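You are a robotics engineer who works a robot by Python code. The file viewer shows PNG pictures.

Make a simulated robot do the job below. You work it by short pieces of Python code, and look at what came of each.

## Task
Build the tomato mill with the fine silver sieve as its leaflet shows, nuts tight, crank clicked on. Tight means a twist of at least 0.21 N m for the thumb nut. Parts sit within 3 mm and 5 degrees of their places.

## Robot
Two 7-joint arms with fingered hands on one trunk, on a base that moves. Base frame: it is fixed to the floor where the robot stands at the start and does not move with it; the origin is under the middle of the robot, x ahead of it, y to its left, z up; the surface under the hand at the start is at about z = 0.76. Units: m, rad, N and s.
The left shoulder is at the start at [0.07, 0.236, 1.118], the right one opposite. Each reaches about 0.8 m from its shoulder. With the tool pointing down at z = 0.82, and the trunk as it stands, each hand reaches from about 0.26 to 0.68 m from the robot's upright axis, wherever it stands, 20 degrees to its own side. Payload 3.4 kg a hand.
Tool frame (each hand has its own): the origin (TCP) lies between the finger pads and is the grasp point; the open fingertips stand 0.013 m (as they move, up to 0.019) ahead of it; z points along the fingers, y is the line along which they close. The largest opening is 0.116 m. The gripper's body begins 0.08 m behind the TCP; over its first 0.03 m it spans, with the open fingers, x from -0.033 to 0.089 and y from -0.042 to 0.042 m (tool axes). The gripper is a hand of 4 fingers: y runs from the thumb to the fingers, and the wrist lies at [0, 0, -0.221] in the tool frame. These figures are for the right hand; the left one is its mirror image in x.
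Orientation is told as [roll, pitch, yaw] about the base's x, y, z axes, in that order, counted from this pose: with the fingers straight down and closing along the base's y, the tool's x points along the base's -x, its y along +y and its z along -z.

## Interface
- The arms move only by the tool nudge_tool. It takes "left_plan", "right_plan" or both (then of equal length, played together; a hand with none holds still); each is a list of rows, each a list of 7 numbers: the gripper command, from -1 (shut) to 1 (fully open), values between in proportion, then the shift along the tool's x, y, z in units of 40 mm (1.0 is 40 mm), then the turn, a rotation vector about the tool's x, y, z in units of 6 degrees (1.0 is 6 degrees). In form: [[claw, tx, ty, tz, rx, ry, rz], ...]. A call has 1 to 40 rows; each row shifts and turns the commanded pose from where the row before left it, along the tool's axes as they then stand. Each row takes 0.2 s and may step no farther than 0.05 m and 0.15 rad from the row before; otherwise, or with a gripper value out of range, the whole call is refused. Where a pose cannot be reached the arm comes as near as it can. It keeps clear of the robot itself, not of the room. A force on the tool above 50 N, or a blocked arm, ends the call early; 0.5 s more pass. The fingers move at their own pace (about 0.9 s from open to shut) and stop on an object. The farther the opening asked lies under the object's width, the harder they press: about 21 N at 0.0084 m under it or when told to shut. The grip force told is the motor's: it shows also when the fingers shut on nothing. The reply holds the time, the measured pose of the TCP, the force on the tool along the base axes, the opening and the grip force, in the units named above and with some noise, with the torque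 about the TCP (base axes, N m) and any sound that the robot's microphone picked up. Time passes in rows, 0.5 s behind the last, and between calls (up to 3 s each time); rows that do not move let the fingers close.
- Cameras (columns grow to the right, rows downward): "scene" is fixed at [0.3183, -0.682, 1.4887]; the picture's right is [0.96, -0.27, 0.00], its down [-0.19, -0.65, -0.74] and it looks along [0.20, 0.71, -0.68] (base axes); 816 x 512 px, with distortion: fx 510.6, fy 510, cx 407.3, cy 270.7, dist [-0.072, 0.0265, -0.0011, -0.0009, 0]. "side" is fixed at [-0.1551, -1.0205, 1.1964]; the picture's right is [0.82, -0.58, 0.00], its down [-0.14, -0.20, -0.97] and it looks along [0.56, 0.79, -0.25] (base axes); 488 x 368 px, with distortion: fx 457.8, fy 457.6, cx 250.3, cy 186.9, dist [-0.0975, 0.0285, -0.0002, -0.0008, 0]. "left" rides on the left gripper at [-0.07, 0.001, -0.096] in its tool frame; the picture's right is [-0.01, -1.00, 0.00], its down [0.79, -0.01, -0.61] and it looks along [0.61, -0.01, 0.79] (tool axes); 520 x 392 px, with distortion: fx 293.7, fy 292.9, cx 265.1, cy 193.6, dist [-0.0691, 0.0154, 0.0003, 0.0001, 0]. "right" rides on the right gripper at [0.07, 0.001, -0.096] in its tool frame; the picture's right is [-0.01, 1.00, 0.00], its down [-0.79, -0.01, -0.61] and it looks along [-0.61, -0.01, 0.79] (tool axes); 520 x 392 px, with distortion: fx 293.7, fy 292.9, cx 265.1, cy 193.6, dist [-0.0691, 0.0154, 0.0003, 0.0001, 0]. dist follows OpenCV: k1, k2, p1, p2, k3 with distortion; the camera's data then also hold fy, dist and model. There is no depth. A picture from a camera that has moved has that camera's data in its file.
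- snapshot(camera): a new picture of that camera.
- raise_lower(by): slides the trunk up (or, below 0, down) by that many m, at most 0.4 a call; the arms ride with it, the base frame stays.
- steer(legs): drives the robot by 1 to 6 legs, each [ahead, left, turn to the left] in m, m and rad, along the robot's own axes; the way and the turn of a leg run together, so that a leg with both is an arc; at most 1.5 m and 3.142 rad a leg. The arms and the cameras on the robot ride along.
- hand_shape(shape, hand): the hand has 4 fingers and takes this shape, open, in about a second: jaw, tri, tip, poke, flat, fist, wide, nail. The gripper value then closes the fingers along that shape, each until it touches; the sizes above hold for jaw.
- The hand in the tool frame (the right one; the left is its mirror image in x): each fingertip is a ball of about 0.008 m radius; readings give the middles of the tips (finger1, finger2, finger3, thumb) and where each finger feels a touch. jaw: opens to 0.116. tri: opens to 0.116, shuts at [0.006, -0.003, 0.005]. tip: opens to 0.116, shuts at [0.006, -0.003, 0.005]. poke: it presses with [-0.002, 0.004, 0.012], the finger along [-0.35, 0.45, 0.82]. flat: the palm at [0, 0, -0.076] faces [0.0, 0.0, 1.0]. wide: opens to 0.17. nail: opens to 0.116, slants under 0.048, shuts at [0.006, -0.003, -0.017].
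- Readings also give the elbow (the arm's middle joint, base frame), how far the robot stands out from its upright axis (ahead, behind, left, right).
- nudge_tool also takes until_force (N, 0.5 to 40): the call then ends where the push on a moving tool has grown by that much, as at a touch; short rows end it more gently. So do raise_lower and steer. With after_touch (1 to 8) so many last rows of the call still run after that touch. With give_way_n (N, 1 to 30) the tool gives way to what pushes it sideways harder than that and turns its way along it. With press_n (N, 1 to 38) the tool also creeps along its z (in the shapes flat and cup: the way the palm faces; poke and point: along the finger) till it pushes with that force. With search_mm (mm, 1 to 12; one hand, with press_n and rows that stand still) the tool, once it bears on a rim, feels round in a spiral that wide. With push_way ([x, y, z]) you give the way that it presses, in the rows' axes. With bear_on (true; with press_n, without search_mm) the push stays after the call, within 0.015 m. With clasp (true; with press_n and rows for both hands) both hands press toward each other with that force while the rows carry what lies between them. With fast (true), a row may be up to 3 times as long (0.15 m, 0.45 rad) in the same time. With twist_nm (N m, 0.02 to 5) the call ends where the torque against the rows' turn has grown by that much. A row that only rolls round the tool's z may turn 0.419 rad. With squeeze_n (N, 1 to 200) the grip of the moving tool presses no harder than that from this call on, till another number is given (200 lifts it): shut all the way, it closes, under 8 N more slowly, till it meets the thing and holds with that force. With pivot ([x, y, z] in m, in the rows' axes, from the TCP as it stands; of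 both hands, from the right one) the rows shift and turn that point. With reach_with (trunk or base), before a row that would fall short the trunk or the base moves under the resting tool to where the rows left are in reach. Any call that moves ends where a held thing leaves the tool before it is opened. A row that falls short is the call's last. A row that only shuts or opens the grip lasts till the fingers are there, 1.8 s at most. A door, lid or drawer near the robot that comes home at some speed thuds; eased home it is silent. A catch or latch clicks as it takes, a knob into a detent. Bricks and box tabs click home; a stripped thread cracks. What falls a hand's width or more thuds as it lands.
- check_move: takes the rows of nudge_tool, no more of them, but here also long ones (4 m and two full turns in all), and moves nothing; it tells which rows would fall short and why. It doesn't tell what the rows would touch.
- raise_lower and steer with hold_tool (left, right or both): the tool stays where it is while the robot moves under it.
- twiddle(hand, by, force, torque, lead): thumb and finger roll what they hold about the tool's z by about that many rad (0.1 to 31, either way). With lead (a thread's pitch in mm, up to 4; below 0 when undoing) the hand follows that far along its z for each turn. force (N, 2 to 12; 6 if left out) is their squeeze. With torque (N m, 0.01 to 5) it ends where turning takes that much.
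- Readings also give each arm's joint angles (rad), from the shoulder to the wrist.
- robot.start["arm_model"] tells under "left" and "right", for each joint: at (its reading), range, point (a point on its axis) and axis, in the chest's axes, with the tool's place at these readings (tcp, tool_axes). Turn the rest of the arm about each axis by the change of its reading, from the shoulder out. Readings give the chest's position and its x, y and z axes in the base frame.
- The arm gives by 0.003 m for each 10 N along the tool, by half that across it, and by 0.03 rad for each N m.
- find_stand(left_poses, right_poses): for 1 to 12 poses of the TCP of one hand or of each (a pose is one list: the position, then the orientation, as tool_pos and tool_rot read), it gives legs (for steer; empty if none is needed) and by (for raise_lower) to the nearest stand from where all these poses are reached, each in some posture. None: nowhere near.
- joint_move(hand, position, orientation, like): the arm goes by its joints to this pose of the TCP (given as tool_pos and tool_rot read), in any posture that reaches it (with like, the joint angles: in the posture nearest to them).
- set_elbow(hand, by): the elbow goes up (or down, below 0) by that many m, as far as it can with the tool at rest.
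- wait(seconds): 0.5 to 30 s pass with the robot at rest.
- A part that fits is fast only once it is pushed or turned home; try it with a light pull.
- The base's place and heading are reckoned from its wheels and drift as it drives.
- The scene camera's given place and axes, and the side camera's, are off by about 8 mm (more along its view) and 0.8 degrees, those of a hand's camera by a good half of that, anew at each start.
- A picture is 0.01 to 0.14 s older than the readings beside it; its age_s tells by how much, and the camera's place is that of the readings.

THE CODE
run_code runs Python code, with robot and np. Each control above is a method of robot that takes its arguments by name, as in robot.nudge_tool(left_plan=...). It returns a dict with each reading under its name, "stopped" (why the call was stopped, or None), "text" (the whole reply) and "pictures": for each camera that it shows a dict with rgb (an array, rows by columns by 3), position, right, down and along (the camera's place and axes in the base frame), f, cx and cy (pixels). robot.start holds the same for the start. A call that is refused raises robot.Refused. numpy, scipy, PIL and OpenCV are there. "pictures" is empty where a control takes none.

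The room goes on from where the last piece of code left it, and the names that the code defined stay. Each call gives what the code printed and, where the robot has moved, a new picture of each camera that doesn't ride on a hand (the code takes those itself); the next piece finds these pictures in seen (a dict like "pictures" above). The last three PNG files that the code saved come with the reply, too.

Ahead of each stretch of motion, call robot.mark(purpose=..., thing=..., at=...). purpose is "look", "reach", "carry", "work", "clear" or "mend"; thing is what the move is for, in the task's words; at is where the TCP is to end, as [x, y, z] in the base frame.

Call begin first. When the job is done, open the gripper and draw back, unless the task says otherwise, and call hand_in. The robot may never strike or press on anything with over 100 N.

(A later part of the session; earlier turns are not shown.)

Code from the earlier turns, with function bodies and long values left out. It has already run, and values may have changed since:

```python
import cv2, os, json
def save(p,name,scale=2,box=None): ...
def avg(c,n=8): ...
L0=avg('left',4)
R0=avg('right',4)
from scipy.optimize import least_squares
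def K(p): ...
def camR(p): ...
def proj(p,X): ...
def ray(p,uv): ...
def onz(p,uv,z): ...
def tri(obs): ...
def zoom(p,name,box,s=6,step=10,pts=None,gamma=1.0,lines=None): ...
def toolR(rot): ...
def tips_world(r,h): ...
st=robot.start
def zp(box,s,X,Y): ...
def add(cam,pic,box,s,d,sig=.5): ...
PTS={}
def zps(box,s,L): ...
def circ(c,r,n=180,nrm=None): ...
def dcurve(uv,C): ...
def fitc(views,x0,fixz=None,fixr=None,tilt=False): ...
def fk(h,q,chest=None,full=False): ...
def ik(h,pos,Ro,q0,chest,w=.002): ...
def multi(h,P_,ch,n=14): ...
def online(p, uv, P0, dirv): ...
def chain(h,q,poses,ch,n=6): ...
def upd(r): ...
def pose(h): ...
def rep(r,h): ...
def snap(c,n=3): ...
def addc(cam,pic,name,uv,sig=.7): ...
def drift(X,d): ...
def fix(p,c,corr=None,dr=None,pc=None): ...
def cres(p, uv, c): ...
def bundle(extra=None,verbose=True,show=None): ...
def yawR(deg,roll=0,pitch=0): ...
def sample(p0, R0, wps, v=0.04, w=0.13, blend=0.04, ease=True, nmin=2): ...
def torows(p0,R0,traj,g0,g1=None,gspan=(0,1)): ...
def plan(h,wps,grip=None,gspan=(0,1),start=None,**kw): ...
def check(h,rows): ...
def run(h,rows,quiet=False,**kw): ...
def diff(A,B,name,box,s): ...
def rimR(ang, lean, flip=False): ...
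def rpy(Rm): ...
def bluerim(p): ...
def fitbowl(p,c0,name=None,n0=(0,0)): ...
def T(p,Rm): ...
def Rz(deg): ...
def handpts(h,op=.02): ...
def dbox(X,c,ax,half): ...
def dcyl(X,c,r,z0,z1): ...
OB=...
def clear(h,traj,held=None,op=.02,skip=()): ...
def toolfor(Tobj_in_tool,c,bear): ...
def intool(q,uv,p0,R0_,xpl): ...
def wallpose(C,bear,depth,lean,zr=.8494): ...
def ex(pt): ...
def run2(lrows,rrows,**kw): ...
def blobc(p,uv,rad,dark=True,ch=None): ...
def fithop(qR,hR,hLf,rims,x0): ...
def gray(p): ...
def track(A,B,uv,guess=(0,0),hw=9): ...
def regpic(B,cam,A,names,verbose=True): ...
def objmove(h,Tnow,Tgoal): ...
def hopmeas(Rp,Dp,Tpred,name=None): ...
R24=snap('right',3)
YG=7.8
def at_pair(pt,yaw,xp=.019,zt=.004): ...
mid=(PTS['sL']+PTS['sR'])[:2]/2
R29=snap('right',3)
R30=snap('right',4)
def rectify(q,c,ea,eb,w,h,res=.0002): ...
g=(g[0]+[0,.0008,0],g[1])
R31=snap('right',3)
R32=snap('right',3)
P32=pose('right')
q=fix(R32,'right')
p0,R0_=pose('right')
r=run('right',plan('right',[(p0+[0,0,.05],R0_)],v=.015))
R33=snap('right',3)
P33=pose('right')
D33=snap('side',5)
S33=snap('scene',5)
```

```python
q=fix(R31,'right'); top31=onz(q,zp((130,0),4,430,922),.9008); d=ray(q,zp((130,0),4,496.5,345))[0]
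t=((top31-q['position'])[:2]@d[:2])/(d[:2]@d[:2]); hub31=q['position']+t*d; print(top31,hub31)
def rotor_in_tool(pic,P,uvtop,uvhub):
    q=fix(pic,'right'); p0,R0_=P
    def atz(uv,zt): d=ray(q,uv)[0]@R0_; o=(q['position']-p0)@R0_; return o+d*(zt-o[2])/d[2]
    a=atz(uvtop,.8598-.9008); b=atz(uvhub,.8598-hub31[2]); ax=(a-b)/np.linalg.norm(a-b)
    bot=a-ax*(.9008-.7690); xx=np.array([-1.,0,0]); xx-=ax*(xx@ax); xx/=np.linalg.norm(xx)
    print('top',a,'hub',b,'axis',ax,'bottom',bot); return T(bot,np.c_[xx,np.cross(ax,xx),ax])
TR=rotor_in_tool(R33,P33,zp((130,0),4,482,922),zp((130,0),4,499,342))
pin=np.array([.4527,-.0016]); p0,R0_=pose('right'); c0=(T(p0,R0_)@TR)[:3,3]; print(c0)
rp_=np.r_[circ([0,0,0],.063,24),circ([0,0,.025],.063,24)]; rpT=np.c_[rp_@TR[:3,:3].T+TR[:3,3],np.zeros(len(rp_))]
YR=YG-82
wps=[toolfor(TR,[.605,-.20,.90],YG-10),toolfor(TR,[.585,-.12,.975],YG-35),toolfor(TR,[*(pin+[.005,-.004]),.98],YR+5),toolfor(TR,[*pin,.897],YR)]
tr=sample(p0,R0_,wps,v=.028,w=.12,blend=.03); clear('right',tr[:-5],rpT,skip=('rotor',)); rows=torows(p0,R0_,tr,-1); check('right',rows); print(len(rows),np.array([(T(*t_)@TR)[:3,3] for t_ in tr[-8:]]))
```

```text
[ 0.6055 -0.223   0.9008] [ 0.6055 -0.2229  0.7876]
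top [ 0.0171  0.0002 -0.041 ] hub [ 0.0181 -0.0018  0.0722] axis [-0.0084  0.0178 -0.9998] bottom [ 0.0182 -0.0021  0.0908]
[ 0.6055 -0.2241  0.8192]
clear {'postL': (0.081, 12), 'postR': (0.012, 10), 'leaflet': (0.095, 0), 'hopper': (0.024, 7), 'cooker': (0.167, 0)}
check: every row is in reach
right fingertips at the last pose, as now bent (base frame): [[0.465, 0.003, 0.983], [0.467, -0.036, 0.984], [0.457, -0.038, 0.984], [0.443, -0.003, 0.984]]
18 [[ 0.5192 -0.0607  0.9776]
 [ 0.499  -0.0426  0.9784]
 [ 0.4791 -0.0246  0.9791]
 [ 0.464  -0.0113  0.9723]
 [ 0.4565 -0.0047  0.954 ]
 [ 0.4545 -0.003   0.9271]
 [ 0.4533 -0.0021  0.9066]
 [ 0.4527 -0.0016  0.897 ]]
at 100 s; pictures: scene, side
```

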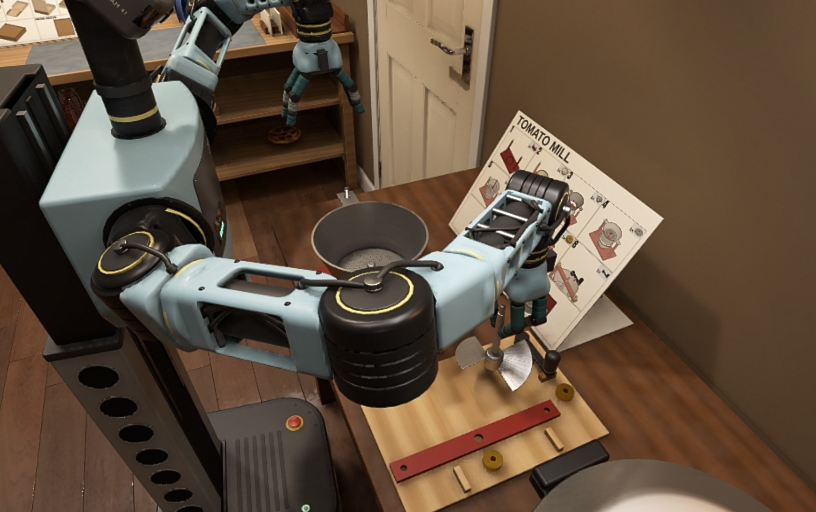

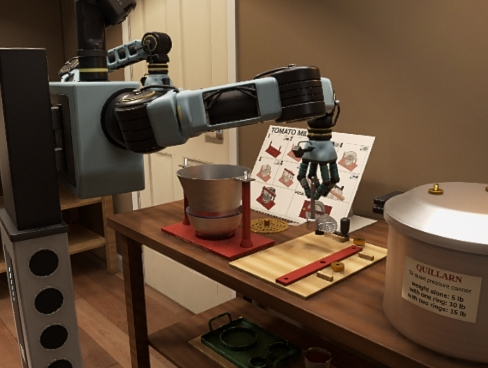

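```python
ZT=.9025
q=fix(R31,'right'); top31=onz(q,zp((130,0),4,430,922),ZT); d=ray(q,zp((130,0),4,496.5,345))[0]
t=((top31-q['position'])[:2]@d[:2])/(d[:2]@d[:2]); hub31=q['position']+t*d; print(top31,hub31)
def rotor_in_tool(pic,P,uvtop,uvhub):
    q=fix(pic,'right'); p0,R0_=P
    def atz(uv,zt): d=ray(q,uv)[0]@R0_; o=(q['position']-p0)@R0_; return o+d*(zt-o[2])/d[2]
    a=atz(uvtop,.8598-ZT); b=atz(uvhub,.8598-hub31[2]); ax=(a-b)/np.linalg.norm(a-b)
    bot=a-ax*(ZT-.7695); xx=np.array([-1.,0,0]); xx-=ax*(xx@ax); xx/=np.linalg.norm(xx)
    print('top',a,'hub',b,'axis',ax,'bottom',bot); return T(bot,np.c_[xx,np.cross(ax,xx),ax])
TR=rotor_in_tool(R33,P33,zp((130,0),4,482,922),zp((130,0),4,499,342))
wps=[toolfor(TR,[.605,-.19,.90],YG-10),toolfor(TR,[.59,-.08,.98],YG-40),toolfor(TR,[*(pin+[.004,-.001]),.98],YR+5),toolfor(TR,[*pin,.895],YR)]
p0,R0_=pose('right'); tr=sample(p0,R0_,wps,v=.026,w=.12,blend=.03); clear('right',tr[:-5],rpT,skip=('rotor',)); rows=torows(p0,R0_,tr,-1)
robot.mark(purpose='carry',thing='rotor',at=wps[-1][0].tolist())
r=run('right',rows); print(wps[-1][0],rpy(wps[-1][1]))
R34=snap('right',3); P34=pose('right'); L34=snap('left',3); zoom(R34,'a.png',(90,0,430,300),3.5,10,gamma=.6); zoom(L34,'b.png',(170,180,360,392),5,10,gamma=.8)
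```

```text
[ 0.6038 -0.223   0.9025] [ 0.6038 -0.2229  0.7931]
top [ 0.0188  0.0004 -0.0427] hub [ 0.0197 -0.0016  0.0667] axis [-0.0085  0.0178 -0.9998] bottom [ 0.0199 -0.002   0.0903]
clear {'postL': (0.069, 14), 'postR': (0.028, 12), 'leaflet': (0.094, 0), 'hopper': (0.02, 7), 'cooker': (0.168, 0)}
t 104.6 stopped: None
   tool_pos [0.4578, -0.02, 0.9866]
   tool_rot [0.012, -0.013, -1.294]
   contact_force [0.2, 0.3, -1.5]
   ft_torque [-0.03, -0.04, -0.03]
   opening 0.003
   gripper_force 18.3
   joint angles [2.192, 0.379, -1.855, 1.972, 2.077, -1.342, 1.173]
  + right_touch [[0.0195, 0.0069, 0.0053], None, None, [0.0186, -0.0051, 0.004]]
  + right joints allow a turn about the tool's z of [2.269, -4.189]
[ 0.4583 -0.0199  0.9855] [ 0.0178 -0.0085 -1.295 ]
at 105 s; pictures: scene, side, a.png, b.png
```

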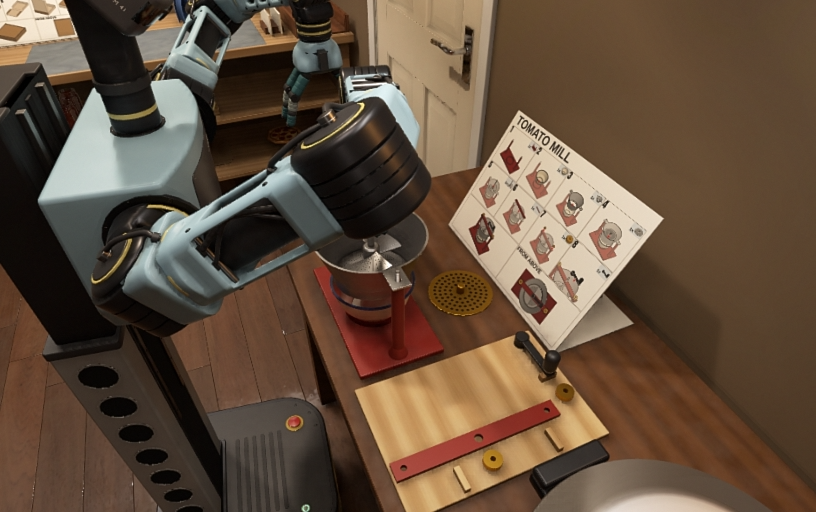

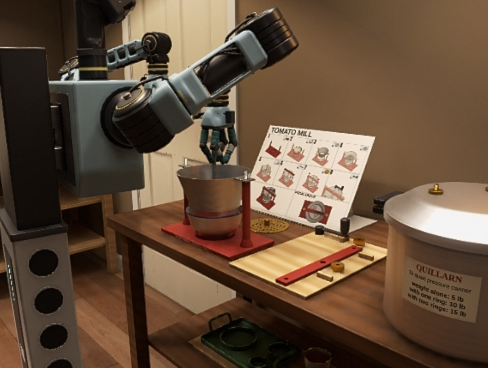

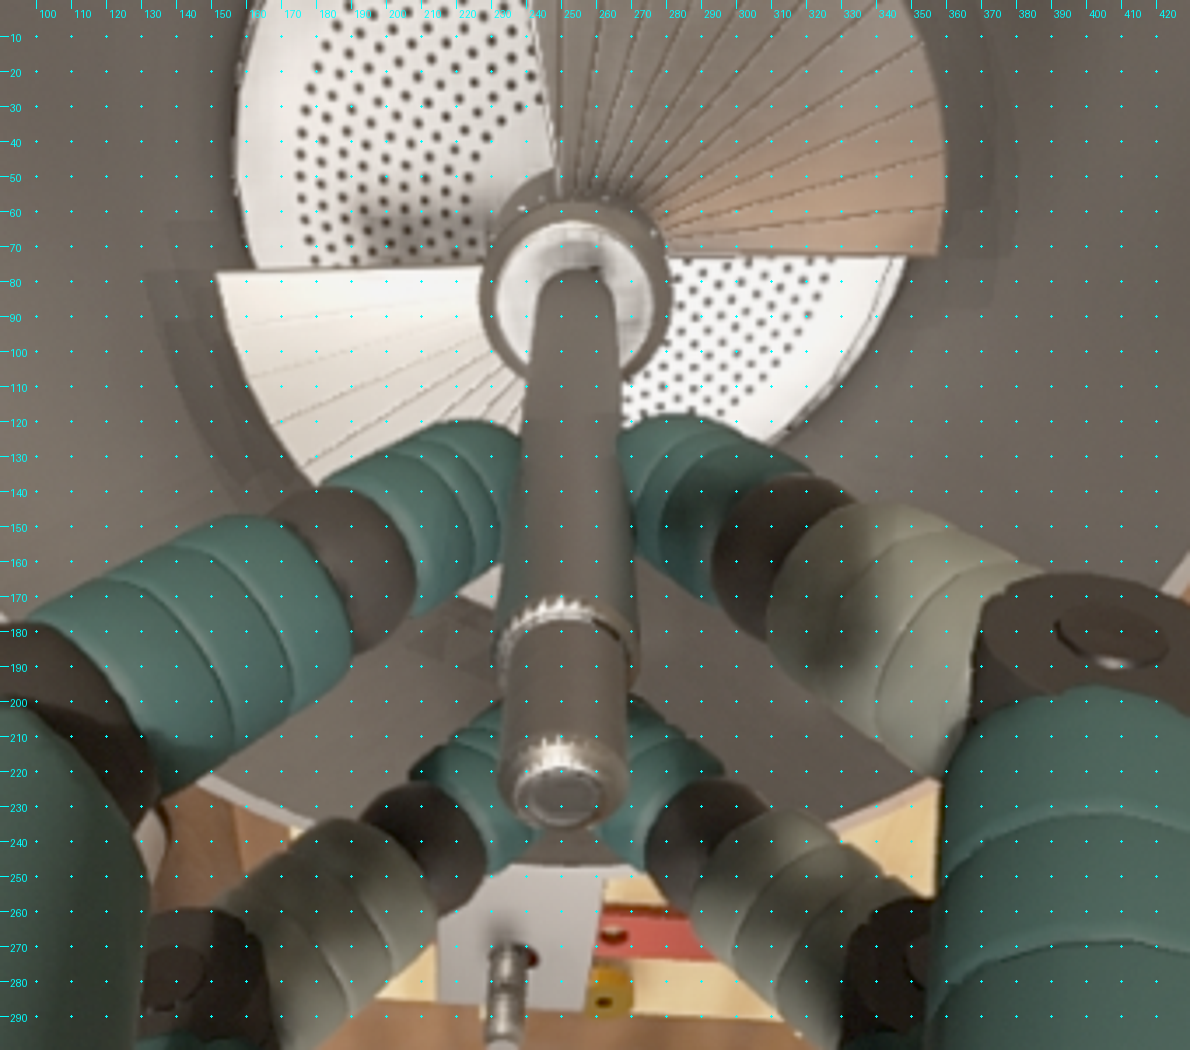

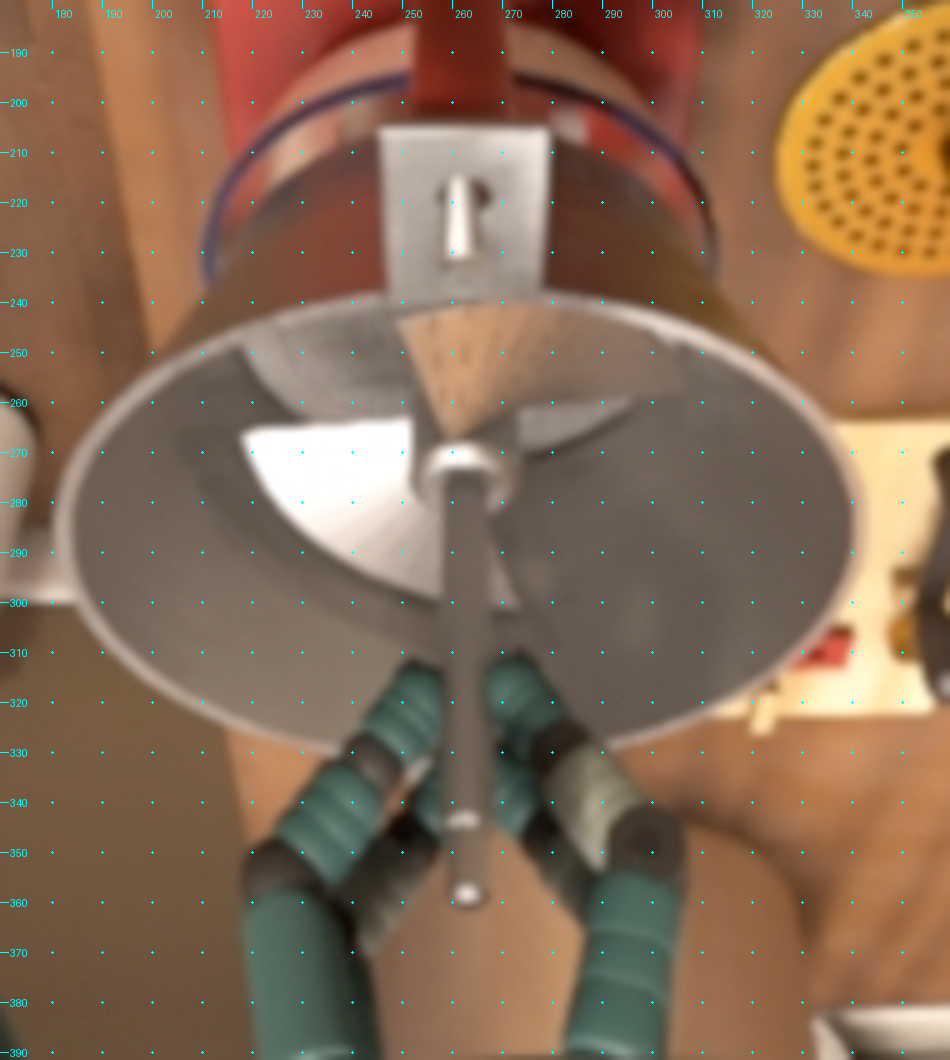

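```python
def dots(p,box,thr=25):
    g=gray(p); bg=cv2.medianBlur(p['rgb'].mean(2).astype(np.uint8),9).astype(np.float32); m=((bg-g)>thr).astype(np.uint8)
    n,lab,stt,cen=cv2.connectedComponentsWithStats(m); c=cen[1:][(stt[1:,4]>2)&(stt[1:,4]<45)&(np.abs(stt[1:,2]-stt[1:,3])<=2)]
    return c[(c[:,0]>box[0])&(c[:,0]<box[2])&(c[:,1]>box[1])&(c[:,1]<box[3])]
X=onz(fix(R24,'right'),dots(R24,(150,5,370,200)),.7725); rr=np.linalg.norm(X[:,:2]-np.median(X[:,:2],0)*0-PTS['sp'][:2],axis=1); print(np.histogram(rr,bins=np.arange(.016,.058,.001))[0])
def ringfit(q,uv,z,c0):
    X=onz(q,uv,z)[:,:2]
    def f(x):
        r=np.linalg.norm(X-x[:2],axis=1); k=np.clip(np.round((r-x[2])/x[3]),0,8); return (r-x[2]-k*x[3])/.0002
    best=min((least_squares(f,[c0[0]+a,c0[1]+b,.020,.004],loss='cauchy',x_scale=.001) for a in(-.0015,0,.0015) for b in(-.0015,0,.0015)),key=lambda s:s.cost); return best.x,len(X),np.median(np.abs(best.fun))*.0002
print(ringfit(fix(R24,'right'),dots(R24,(150,5,370,200)),.7735,PTS['sp']))
print(ringfit(fix(R29,'right'),dots(R29,(160,3,350,150)),.8647,pin))
uv=np.r_[dots(R34,(170,3,240,74)),dots(R34,(266,74,330,118))]; print(ringfit(fix(R34,'right'),uv,.8647,pin))
TR=rotor_in_tool(R34,P34,zp((90,0),3.5,563,797),zp((90,0),3.5,576,299)); print((T(*P34)@TR))
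```

```text
[ 0  0  0  0 16 16  0  0 16 23  0  0 19 24  0  0 22 25  0  0 22 30  0  0 21 33  0  0 22 35  0  0 25 38  0  0 27 42  0  0  0]
(array([ 0.4619, -0.2424,  0.0209,  0.004 ]), 461, np.float64(5.06514463669179e-05))
(array([ 0.4521, -0.0018,  0.0209,  0.004 ]), 439, np.float64(5.891140689397341e-05))
(array([ 0.4524, -0.0006,  0.0208,  0.004 ]), 164, np.float64(6.171952288308667e-05))
top [ 0.0211  0.0026 -0.0427] hub [0.0208 0.0007 0.0667] axis [ 0.0034  0.0174 -0.9998] bottom [0.0207 0.0002 0.0903]
[[ 0.2733  0.9619  0.0007  0.4537]
 [-0.9618  0.2732  0.0173 -0.0009]
 [ 0.0164 -0.0054  0.9999  0.8961]
 [ 0.      0.      0.      1.    ]]
at 105 s; pictures: none, as the robot has not moved
```

```python
Tn=T(*P34)@TR; dxy=np.array([.4524-Tn[0,3],-.0006-Tn[1,3],0]); print(dxy)
p0,R0_=pose('right'); w1=(p0+dxy+[0,0,-.009],R0_); w2=(p0+dxy+[0,0,-.035],R0_)
robot.mark(purpose='carry',thing='rotor',at=w2[0].tolist())
rows=plan('right',[w1],v=.004,ease=False)+plan('right',[w2],start=w1,v=.003,ease=False)
r=run('right',rows,until_force=3.5); print((T(*pose('right'))@TR)[:3,3])
R35=snap('right',3); L35=snap('left',3); zoom(R35,'a.png',(90,0,430,300),3.5,10,gamma=.6); zoom(L35,'b.png',(170,180,360,392),5,10,gamma=.8)
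```

```text
[-0.0013  0.0003  0.    ]
t 107.8 stopped: stopped in row 12 (right hand): the force on the tool changed by as much as was asked; the commanded pose now lies on the row's line, as far along as the tool got
   tool_pos [0.4581, -0.0206, 0.9526]
   tool_rot [0.012, -0.011, -1.294]
   contact_force [0.1, 0.4, -0.3]
   ft_torque [0.01, 0.04, 0.0]
   opening 0.0028
   gripper_force 17.5
   joint angles [2.155, 0.365, -1.913, 2.002, 2.018, -1.269, 1.196]
  + right_touch [[0.0208, 0.0068, 0.0055], None, None, [0.0196, -0.0048, 0.0056]]
  + right joints allow a turn about the tool's z of [2.269, -4.189]
  + stopped in row 12 (right hand) the force on the tool changed by as much as was asked; the commanded pose now lies on the row's line, as far along as the tool got
[ 0.454  -0.0013  0.8621]
at 108 s; pictures: scene, side, a.png, b.png
```

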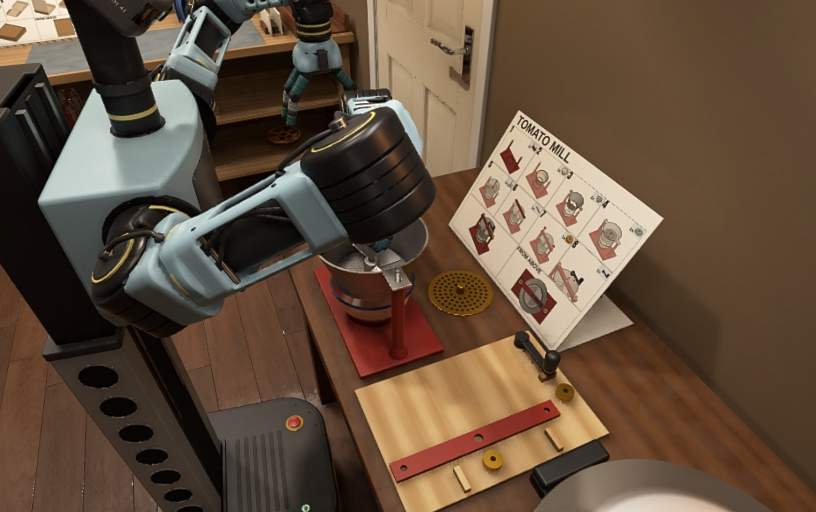

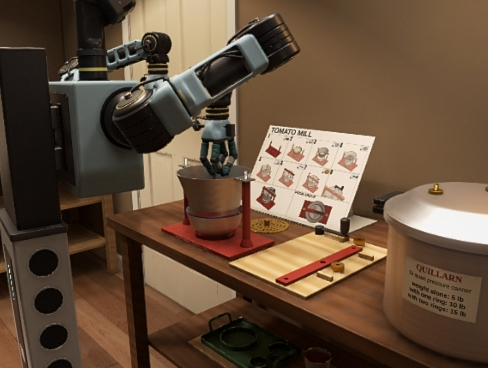

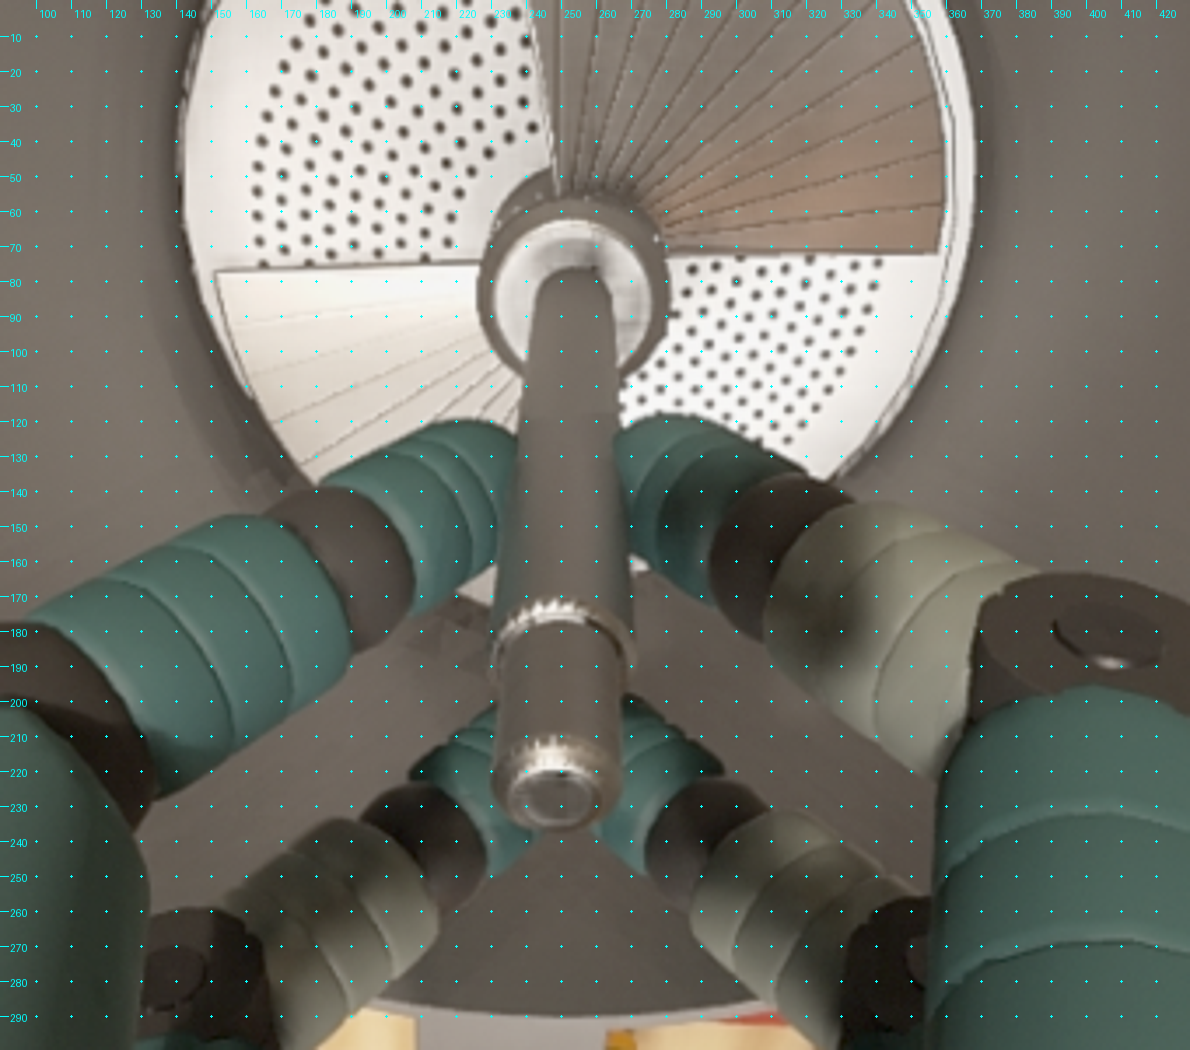

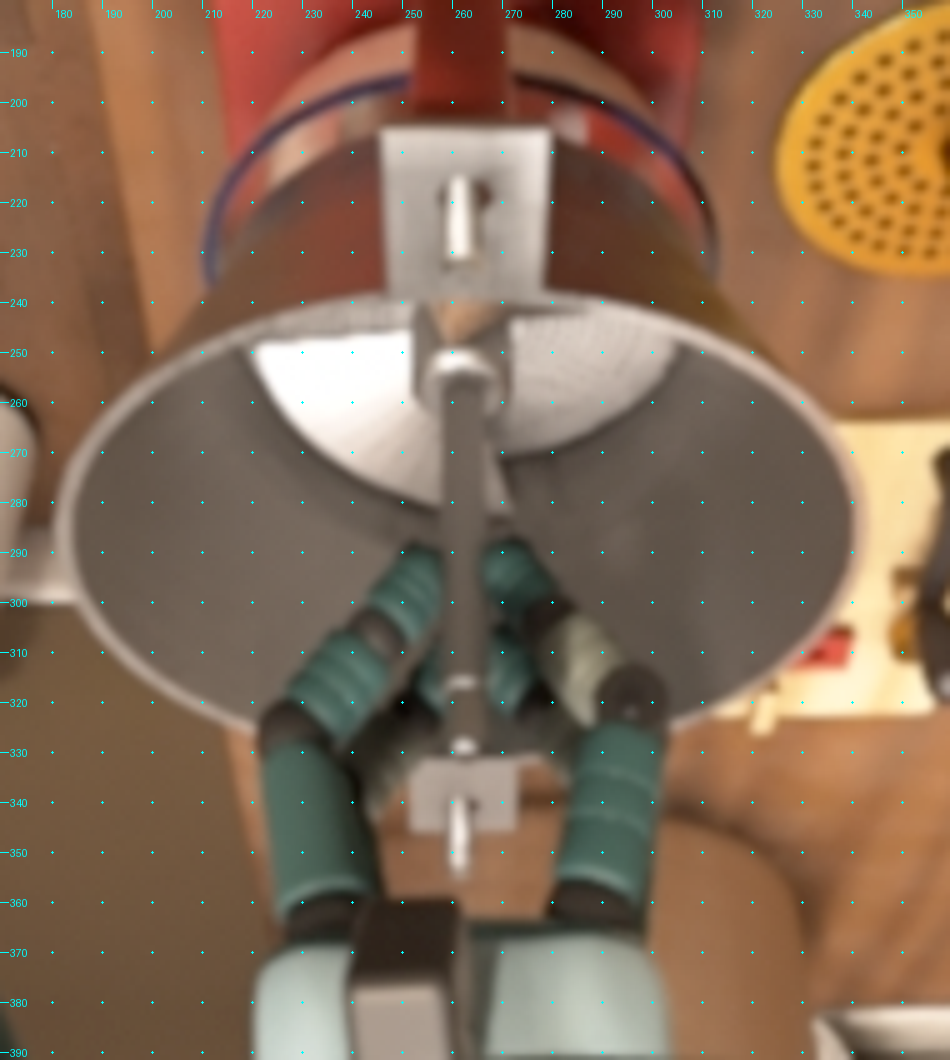

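```python
q=fix(R24,'right'); hM=PTS['hM']; ba=PTS['hF']-PTS['hN']; ba[2]=0; ba/=np.linalg.norm(ba); bb=np.cross([0,0,1],ba); print(np.degrees(np.arctan2(ba[1],ba[0])))
loc=lambda X:(np.atleast_2d(X)-hM)@np.c_[ba,bb,[0,0,1]]
print('block top',loc(onz(q,zps((0,0),4,[(222,617),(245,668)]),.7775)),'block foot',loc(onz(q,zps((0,0),4,[(260,582),(284,633)]),.7675)))
print('bar edges',loc(onz(q,zps((0,0),4,[(82,0),(345,645),(342,0),(520,565)]),.7767)))
for z in (.7675,.769,.771,.773): print(z,'bar lower edge',loc(onz(q,zps((0,0),4,[(375,0),(535,555)]),z))[:,1],'hole',loc(onz(q,zps((0,0),4,[(235,75),(200,75)]),z))[0,1]-loc(onz(q,zps((0,0),4,[(200,75)]),.7767))[0,1])
print('nut',loc(PTS['n1']))
zoom(R30,'a.png',(60,0,260,200),5,10,gamma=.7)
D35=snap('side',8); zoom(D35,'b.png',(270,230,380,300),12,10,gamma=.7)
```

```text
7.749014127137043
block top [[-0.0567 -0.0319  0.0008]
 [-0.0477 -0.0322  0.0008]] block foot [[-0.0574 -0.0313 -0.0092]
 [-0.0482 -0.0311 -0.0092]]
bar edges [[-0.1354 -0.0149  0.    ]
 [-0.0509 -0.015   0.    ]
 [-0.1339  0.0151  0.    ]
 [-0.0635  0.0163  0.    ]]
0.7675 bar lower edge [0.0143 0.0143] hole -0.0015989024406011278
0.769 bar lower edge [0.015 0.015] hole -0.0006552759800840819
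0.771 bar lower edge [0.016 0.016] hole 0.0006028926339386284
0.773 bar lower edge [0.017 0.017] hole 0.0018610612479613427
nut [[ 0.0005 -0.0418  0.0072]]
at 108 s; pictures: a.png, b.png
```

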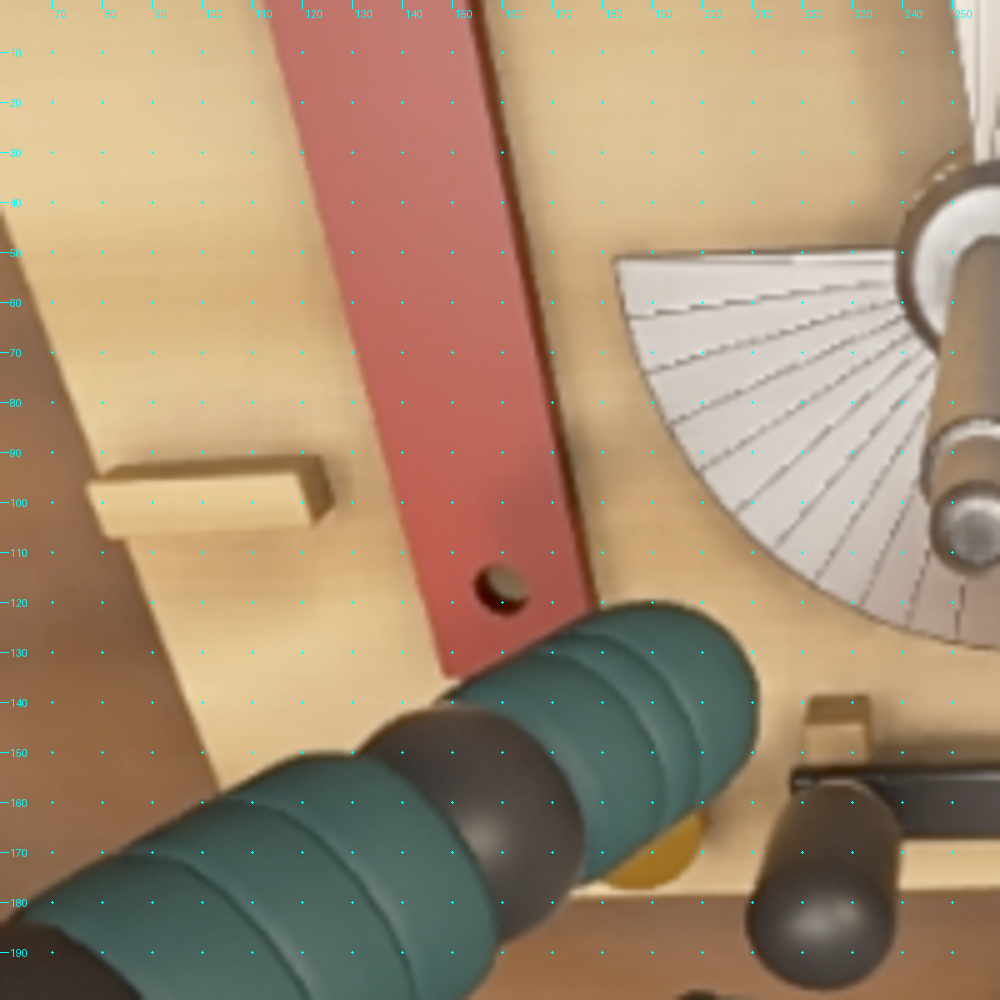

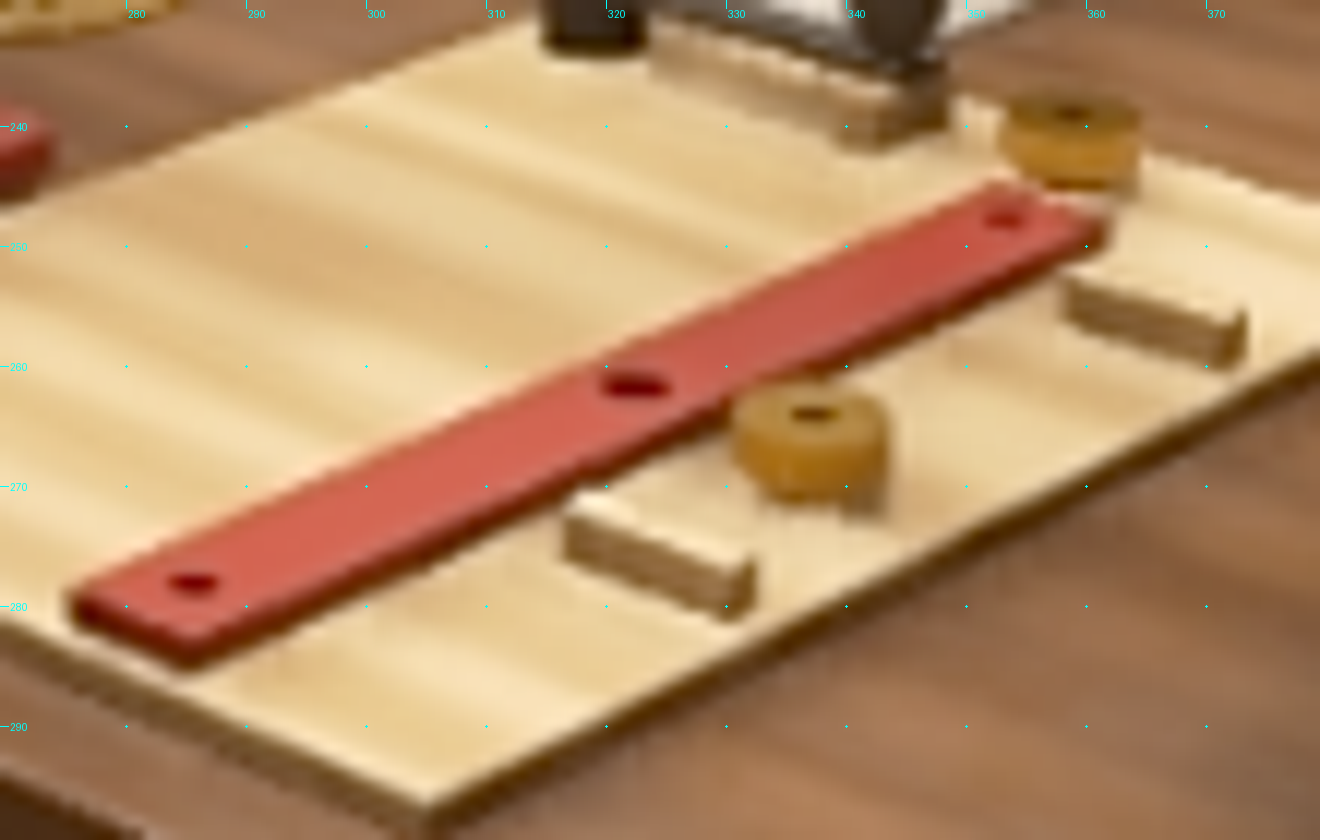

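```python
robot.mark(purpose='clear',thing='rotor',at=[.458,-.02,1.025])
r=run('right',[[-.45,0,0,0,0,0,0]],quiet=True); print(r['right_opening'],r.get('right_touch'))
p0,R0_=pose('right'); r=run('right',plan('right',[(p0+[0,0,.075],R0_)],v=.03),quiet=True)
R36=snap('right',3); L36=snap('left',3); D36=snap('side',5); save(R36,'b.png',2)
YB=7.75
OB['rotor']=lambda X:dcyl(X,mid,.007,.86,.997)
p0,R0_=pose('right'); wps=[([.50,-.16,1.02],yawR(-35)),([.54,-.30,.92],yawR(0)),([hM[0],hM[1],.825],yawR(YB))]
tr=sample(p0,R0_,wps,v=.04,w=.14,blend=.04); clear('right',tr,op=.04); rows=torows(p0,R0_,tr,-.45,-.36); check('right',rows)
robot.mark(purpose='reach',thing='cross bar',at=wps[-1][0])
r=run('right',rows); print(r['right_elbow'],r['right_fingertips'])
R37=snap('right',3); save(R37,'a.png',2.5)
```

```text
0.0315 None
clear {'postL': (0.126, 0), 'postR': (0.035, 6), 'leaflet': (0.201, 13), 'hopper': (0.04, 6), 'cooker': (0.079, 11), 'rotor': (0.025, 0)}
check: every row is in reach
right fingertips at the last pose, as now bent (base frame): [[0.522, -0.301, 0.82], [0.559, -0.296, 0.821], [0.566, -0.344, 0.821], [0.528, -0.349, 0.82]]
t 114.5 stopped: None
   tool_pos [0.5443, -0.3228, 0.8266]
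   tool_rot [0.003, 0.001, 0.13]
   contact_force [-0.7, -0.1, 0.4]
   ft_torque [0.01, -0.01, 0.02]
   opening 0.0358
   gripper_force 0.1
   joint angles [1.808, 1.187, -2.063, 1.874, 1.576, -1.283, -1.035]
  + right joints allow a turn about the tool's z of [4.014, -1.92]
[0.2936, -0.478, 1.1324] [[0.0193, 0.0262, 0.0046], [-0.0195, 0.0255, 0.0039], [-0.019, -0.0256, 0.0036], [0.02, -0.0263, 0.0049]]
at 115 s; pictures: scene, side, b.png, a.png
```

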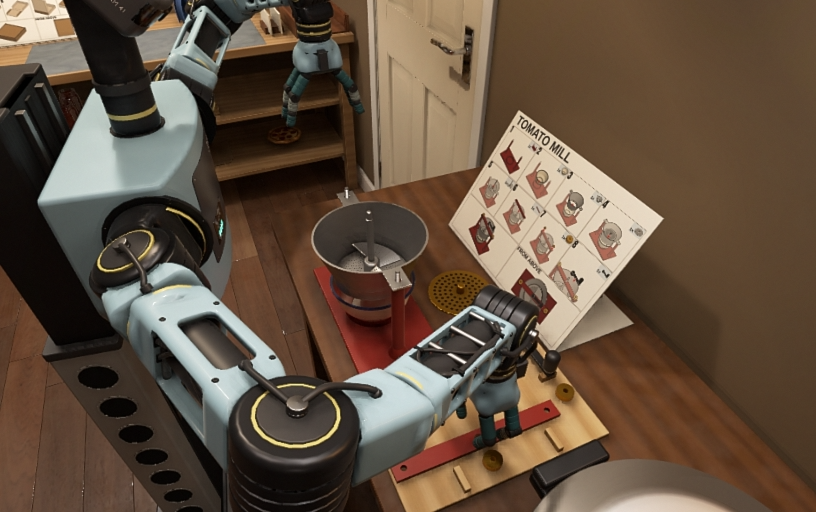

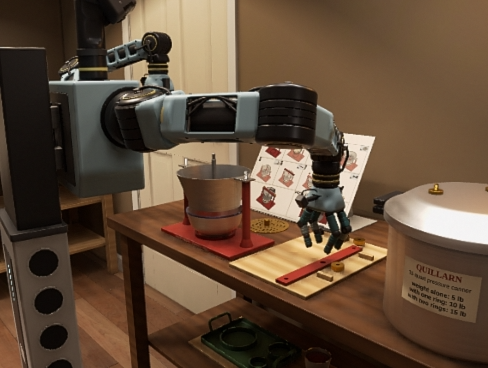

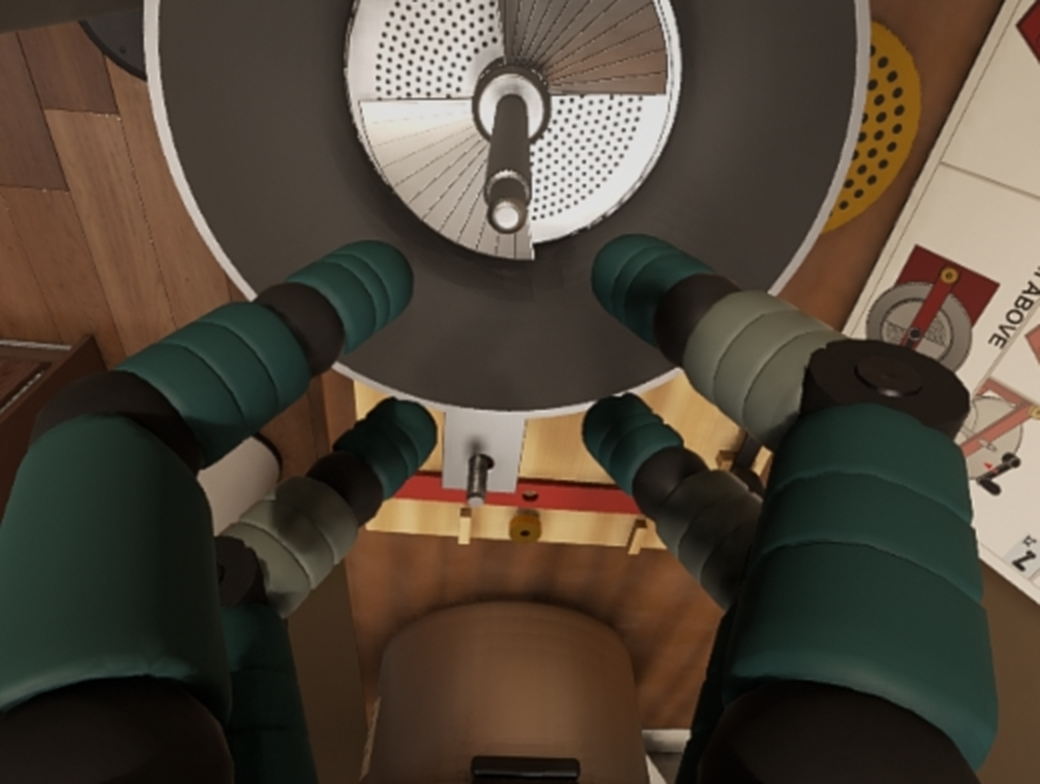

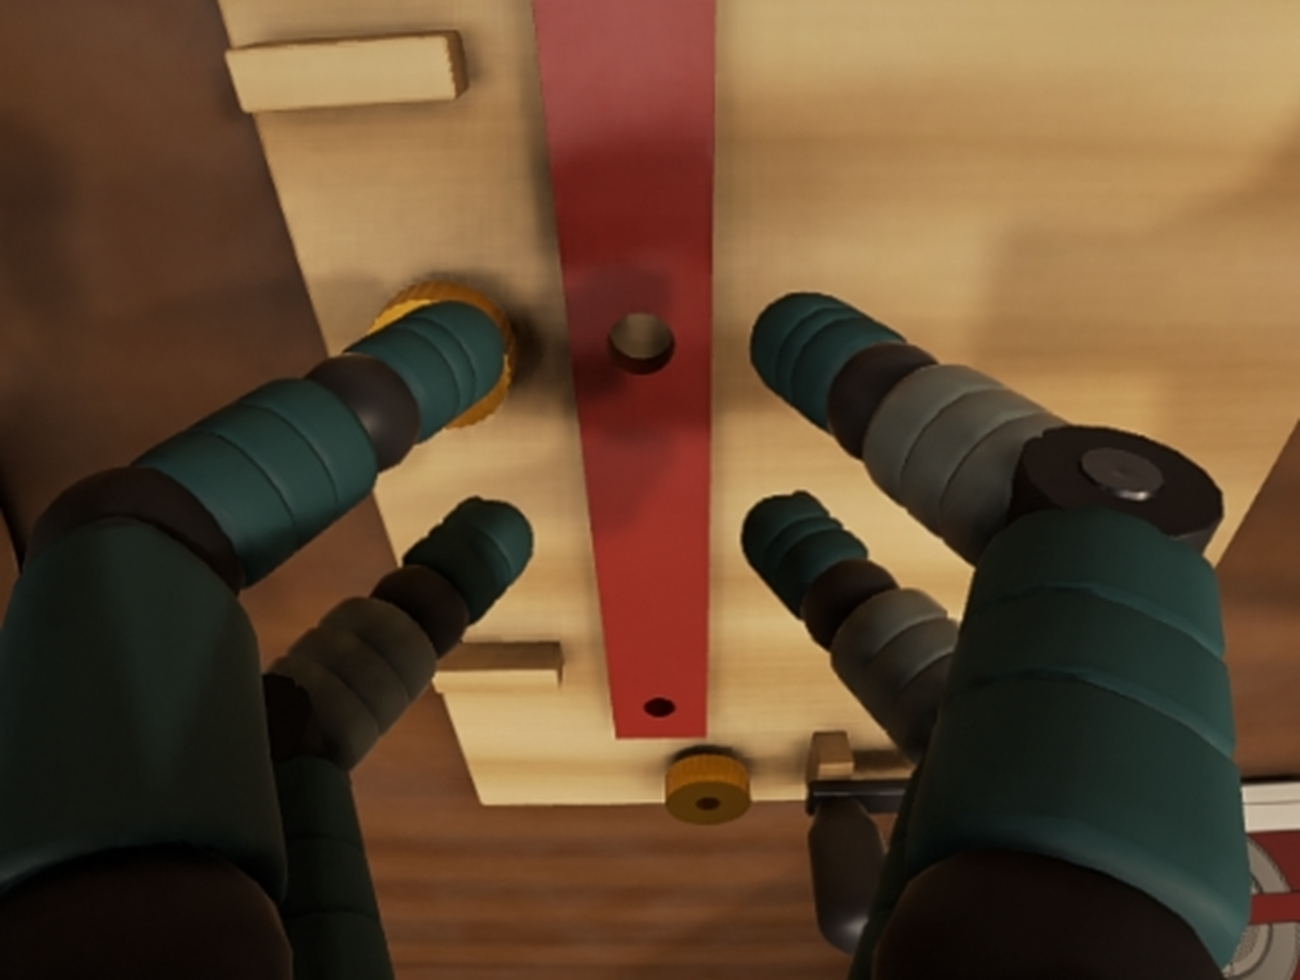

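```python
CT={}
for h,pic in (('left',L0),('right',R0)):
    CT[h]=np.linalg.inv(T(np.array(st[h+'_tool_pos']),toolR(st[h+'_tool_rot'])))@T(pic['position'],camR(pic).T)
CT['right'][:3,3]=[.0695,.0008,-.0963]; print(CT['right'])
for pic,P in ((R33,P33),(R34,P34),(R32,P32),(R37,pose('right'))): print((np.linalg.inv(T(*P))@T(pic['position'],camR(pic).T))[:3,2:].T.ravel())
q=fix(R37,'right')
for z in (.7767,.778): print(z,onz(q,zps((0,0),2.5,[(641,343),(659,707),(571,340),(712,340),(532,0),(716,0)]),z))
print(onz(q,zps((0,0),2.5,[(514,345),(445,283)]),.785))
```

```text
[[-0.0103 -0.7944 -0.6073  0.0695]
 [ 0.9999 -0.0085 -0.0058  0.0008]
 [-0.0005 -0.6073  0.7945 -0.0963]
 [ 0.      0.      0.      1.    ]]
[-0.6065 -0.005   0.795   0.0692 -0.0003 -0.0966]
[-0.6055 -0.0035  0.7958  0.0697  0.0016 -0.0958]
[-0.6061 -0.0055  0.7953  0.0686  0.0013 -0.097 ]
[-0.607  -0.0048  0.7947  0.0699  0.0007 -0.0958]
0.7767 [[ 0.5458 -0.3224  0.7767]
 [ 0.67   -0.3054  0.7767]
 [ 0.5466 -0.3371  0.7767]
 [ 0.5435 -0.3076  0.7767]
 [ 0.4856 -0.346   0.7767]
 [ 0.4824 -0.3159  0.7767]]
0.778 [[ 0.5451 -0.3224  0.778 ]
 [ 0.6682 -0.3056  0.778 ]
 [ 0.546  -0.337   0.778 ]
 [ 0.5428 -0.3078  0.778 ]
 [ 0.4855 -0.3458  0.778 ]
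 [ 0.4823 -0.316   0.778 ]]
[[ 0.5447 -0.3477  0.785 ]
 [ 0.533  -0.3607  0.785 ]]
at 115 s; pictures: none, as the robot has not moved
```

```python
tgt=np.array([.5455,-.3221,.779]); robot.mark(purpose='reach',thing='cross bar',at=[.5455,-.3221,.783])
w1=(np.r_[tgt[:2],.80],yawR(YB))
rows=plan('right',[w1],v=.005,ease=False)+plan('right',[(tgt,yawR(YB))],start=w1,v=.003,ease=False)
r=run('right',rows,until_force=3); print(r['right_fingertips'])
R38=snap('right',3); save(R38,'a.png',2.5); zoom(snap('side',4),'b.png',(280,210,380,300),10,0,gamma=.7)
```

```text
t 117.9 stopped: stopped in row 14 (right hand): the force on the tool changed by as much as was asked; the commanded pose now lies on the row's line, as far along as the tool got
   tool_pos [0.5457, -0.3219, 0.7839]
   tool_rot [0.005, 0.003, 0.137]
   contact_force [0.5, -0.1, -0.4]
   ft_torque [0.02, 0.04, 0.01]
   opening 0.0371
   gripper_force 0.0
   joint angles [1.707, 1.145, -2.079, 1.827, 1.531, -1.185, -1.033]
  + right joints allow a turn about the tool's z of [4.014, -1.92]
  + stopped in row 14 (right hand) the force on the tool changed by as much as was asked; the commanded pose now lies on the row's line, as far along as the tool got
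[[0.0193, 0.0262, 0.0046], [-0.0195, 0.0255, 0.0039], [-0.019, -0.0256, 0.0036], [0.0186, -0.0265, 0.0051]]
at 118 s; pictures: scene, side, a.png, b.png
```

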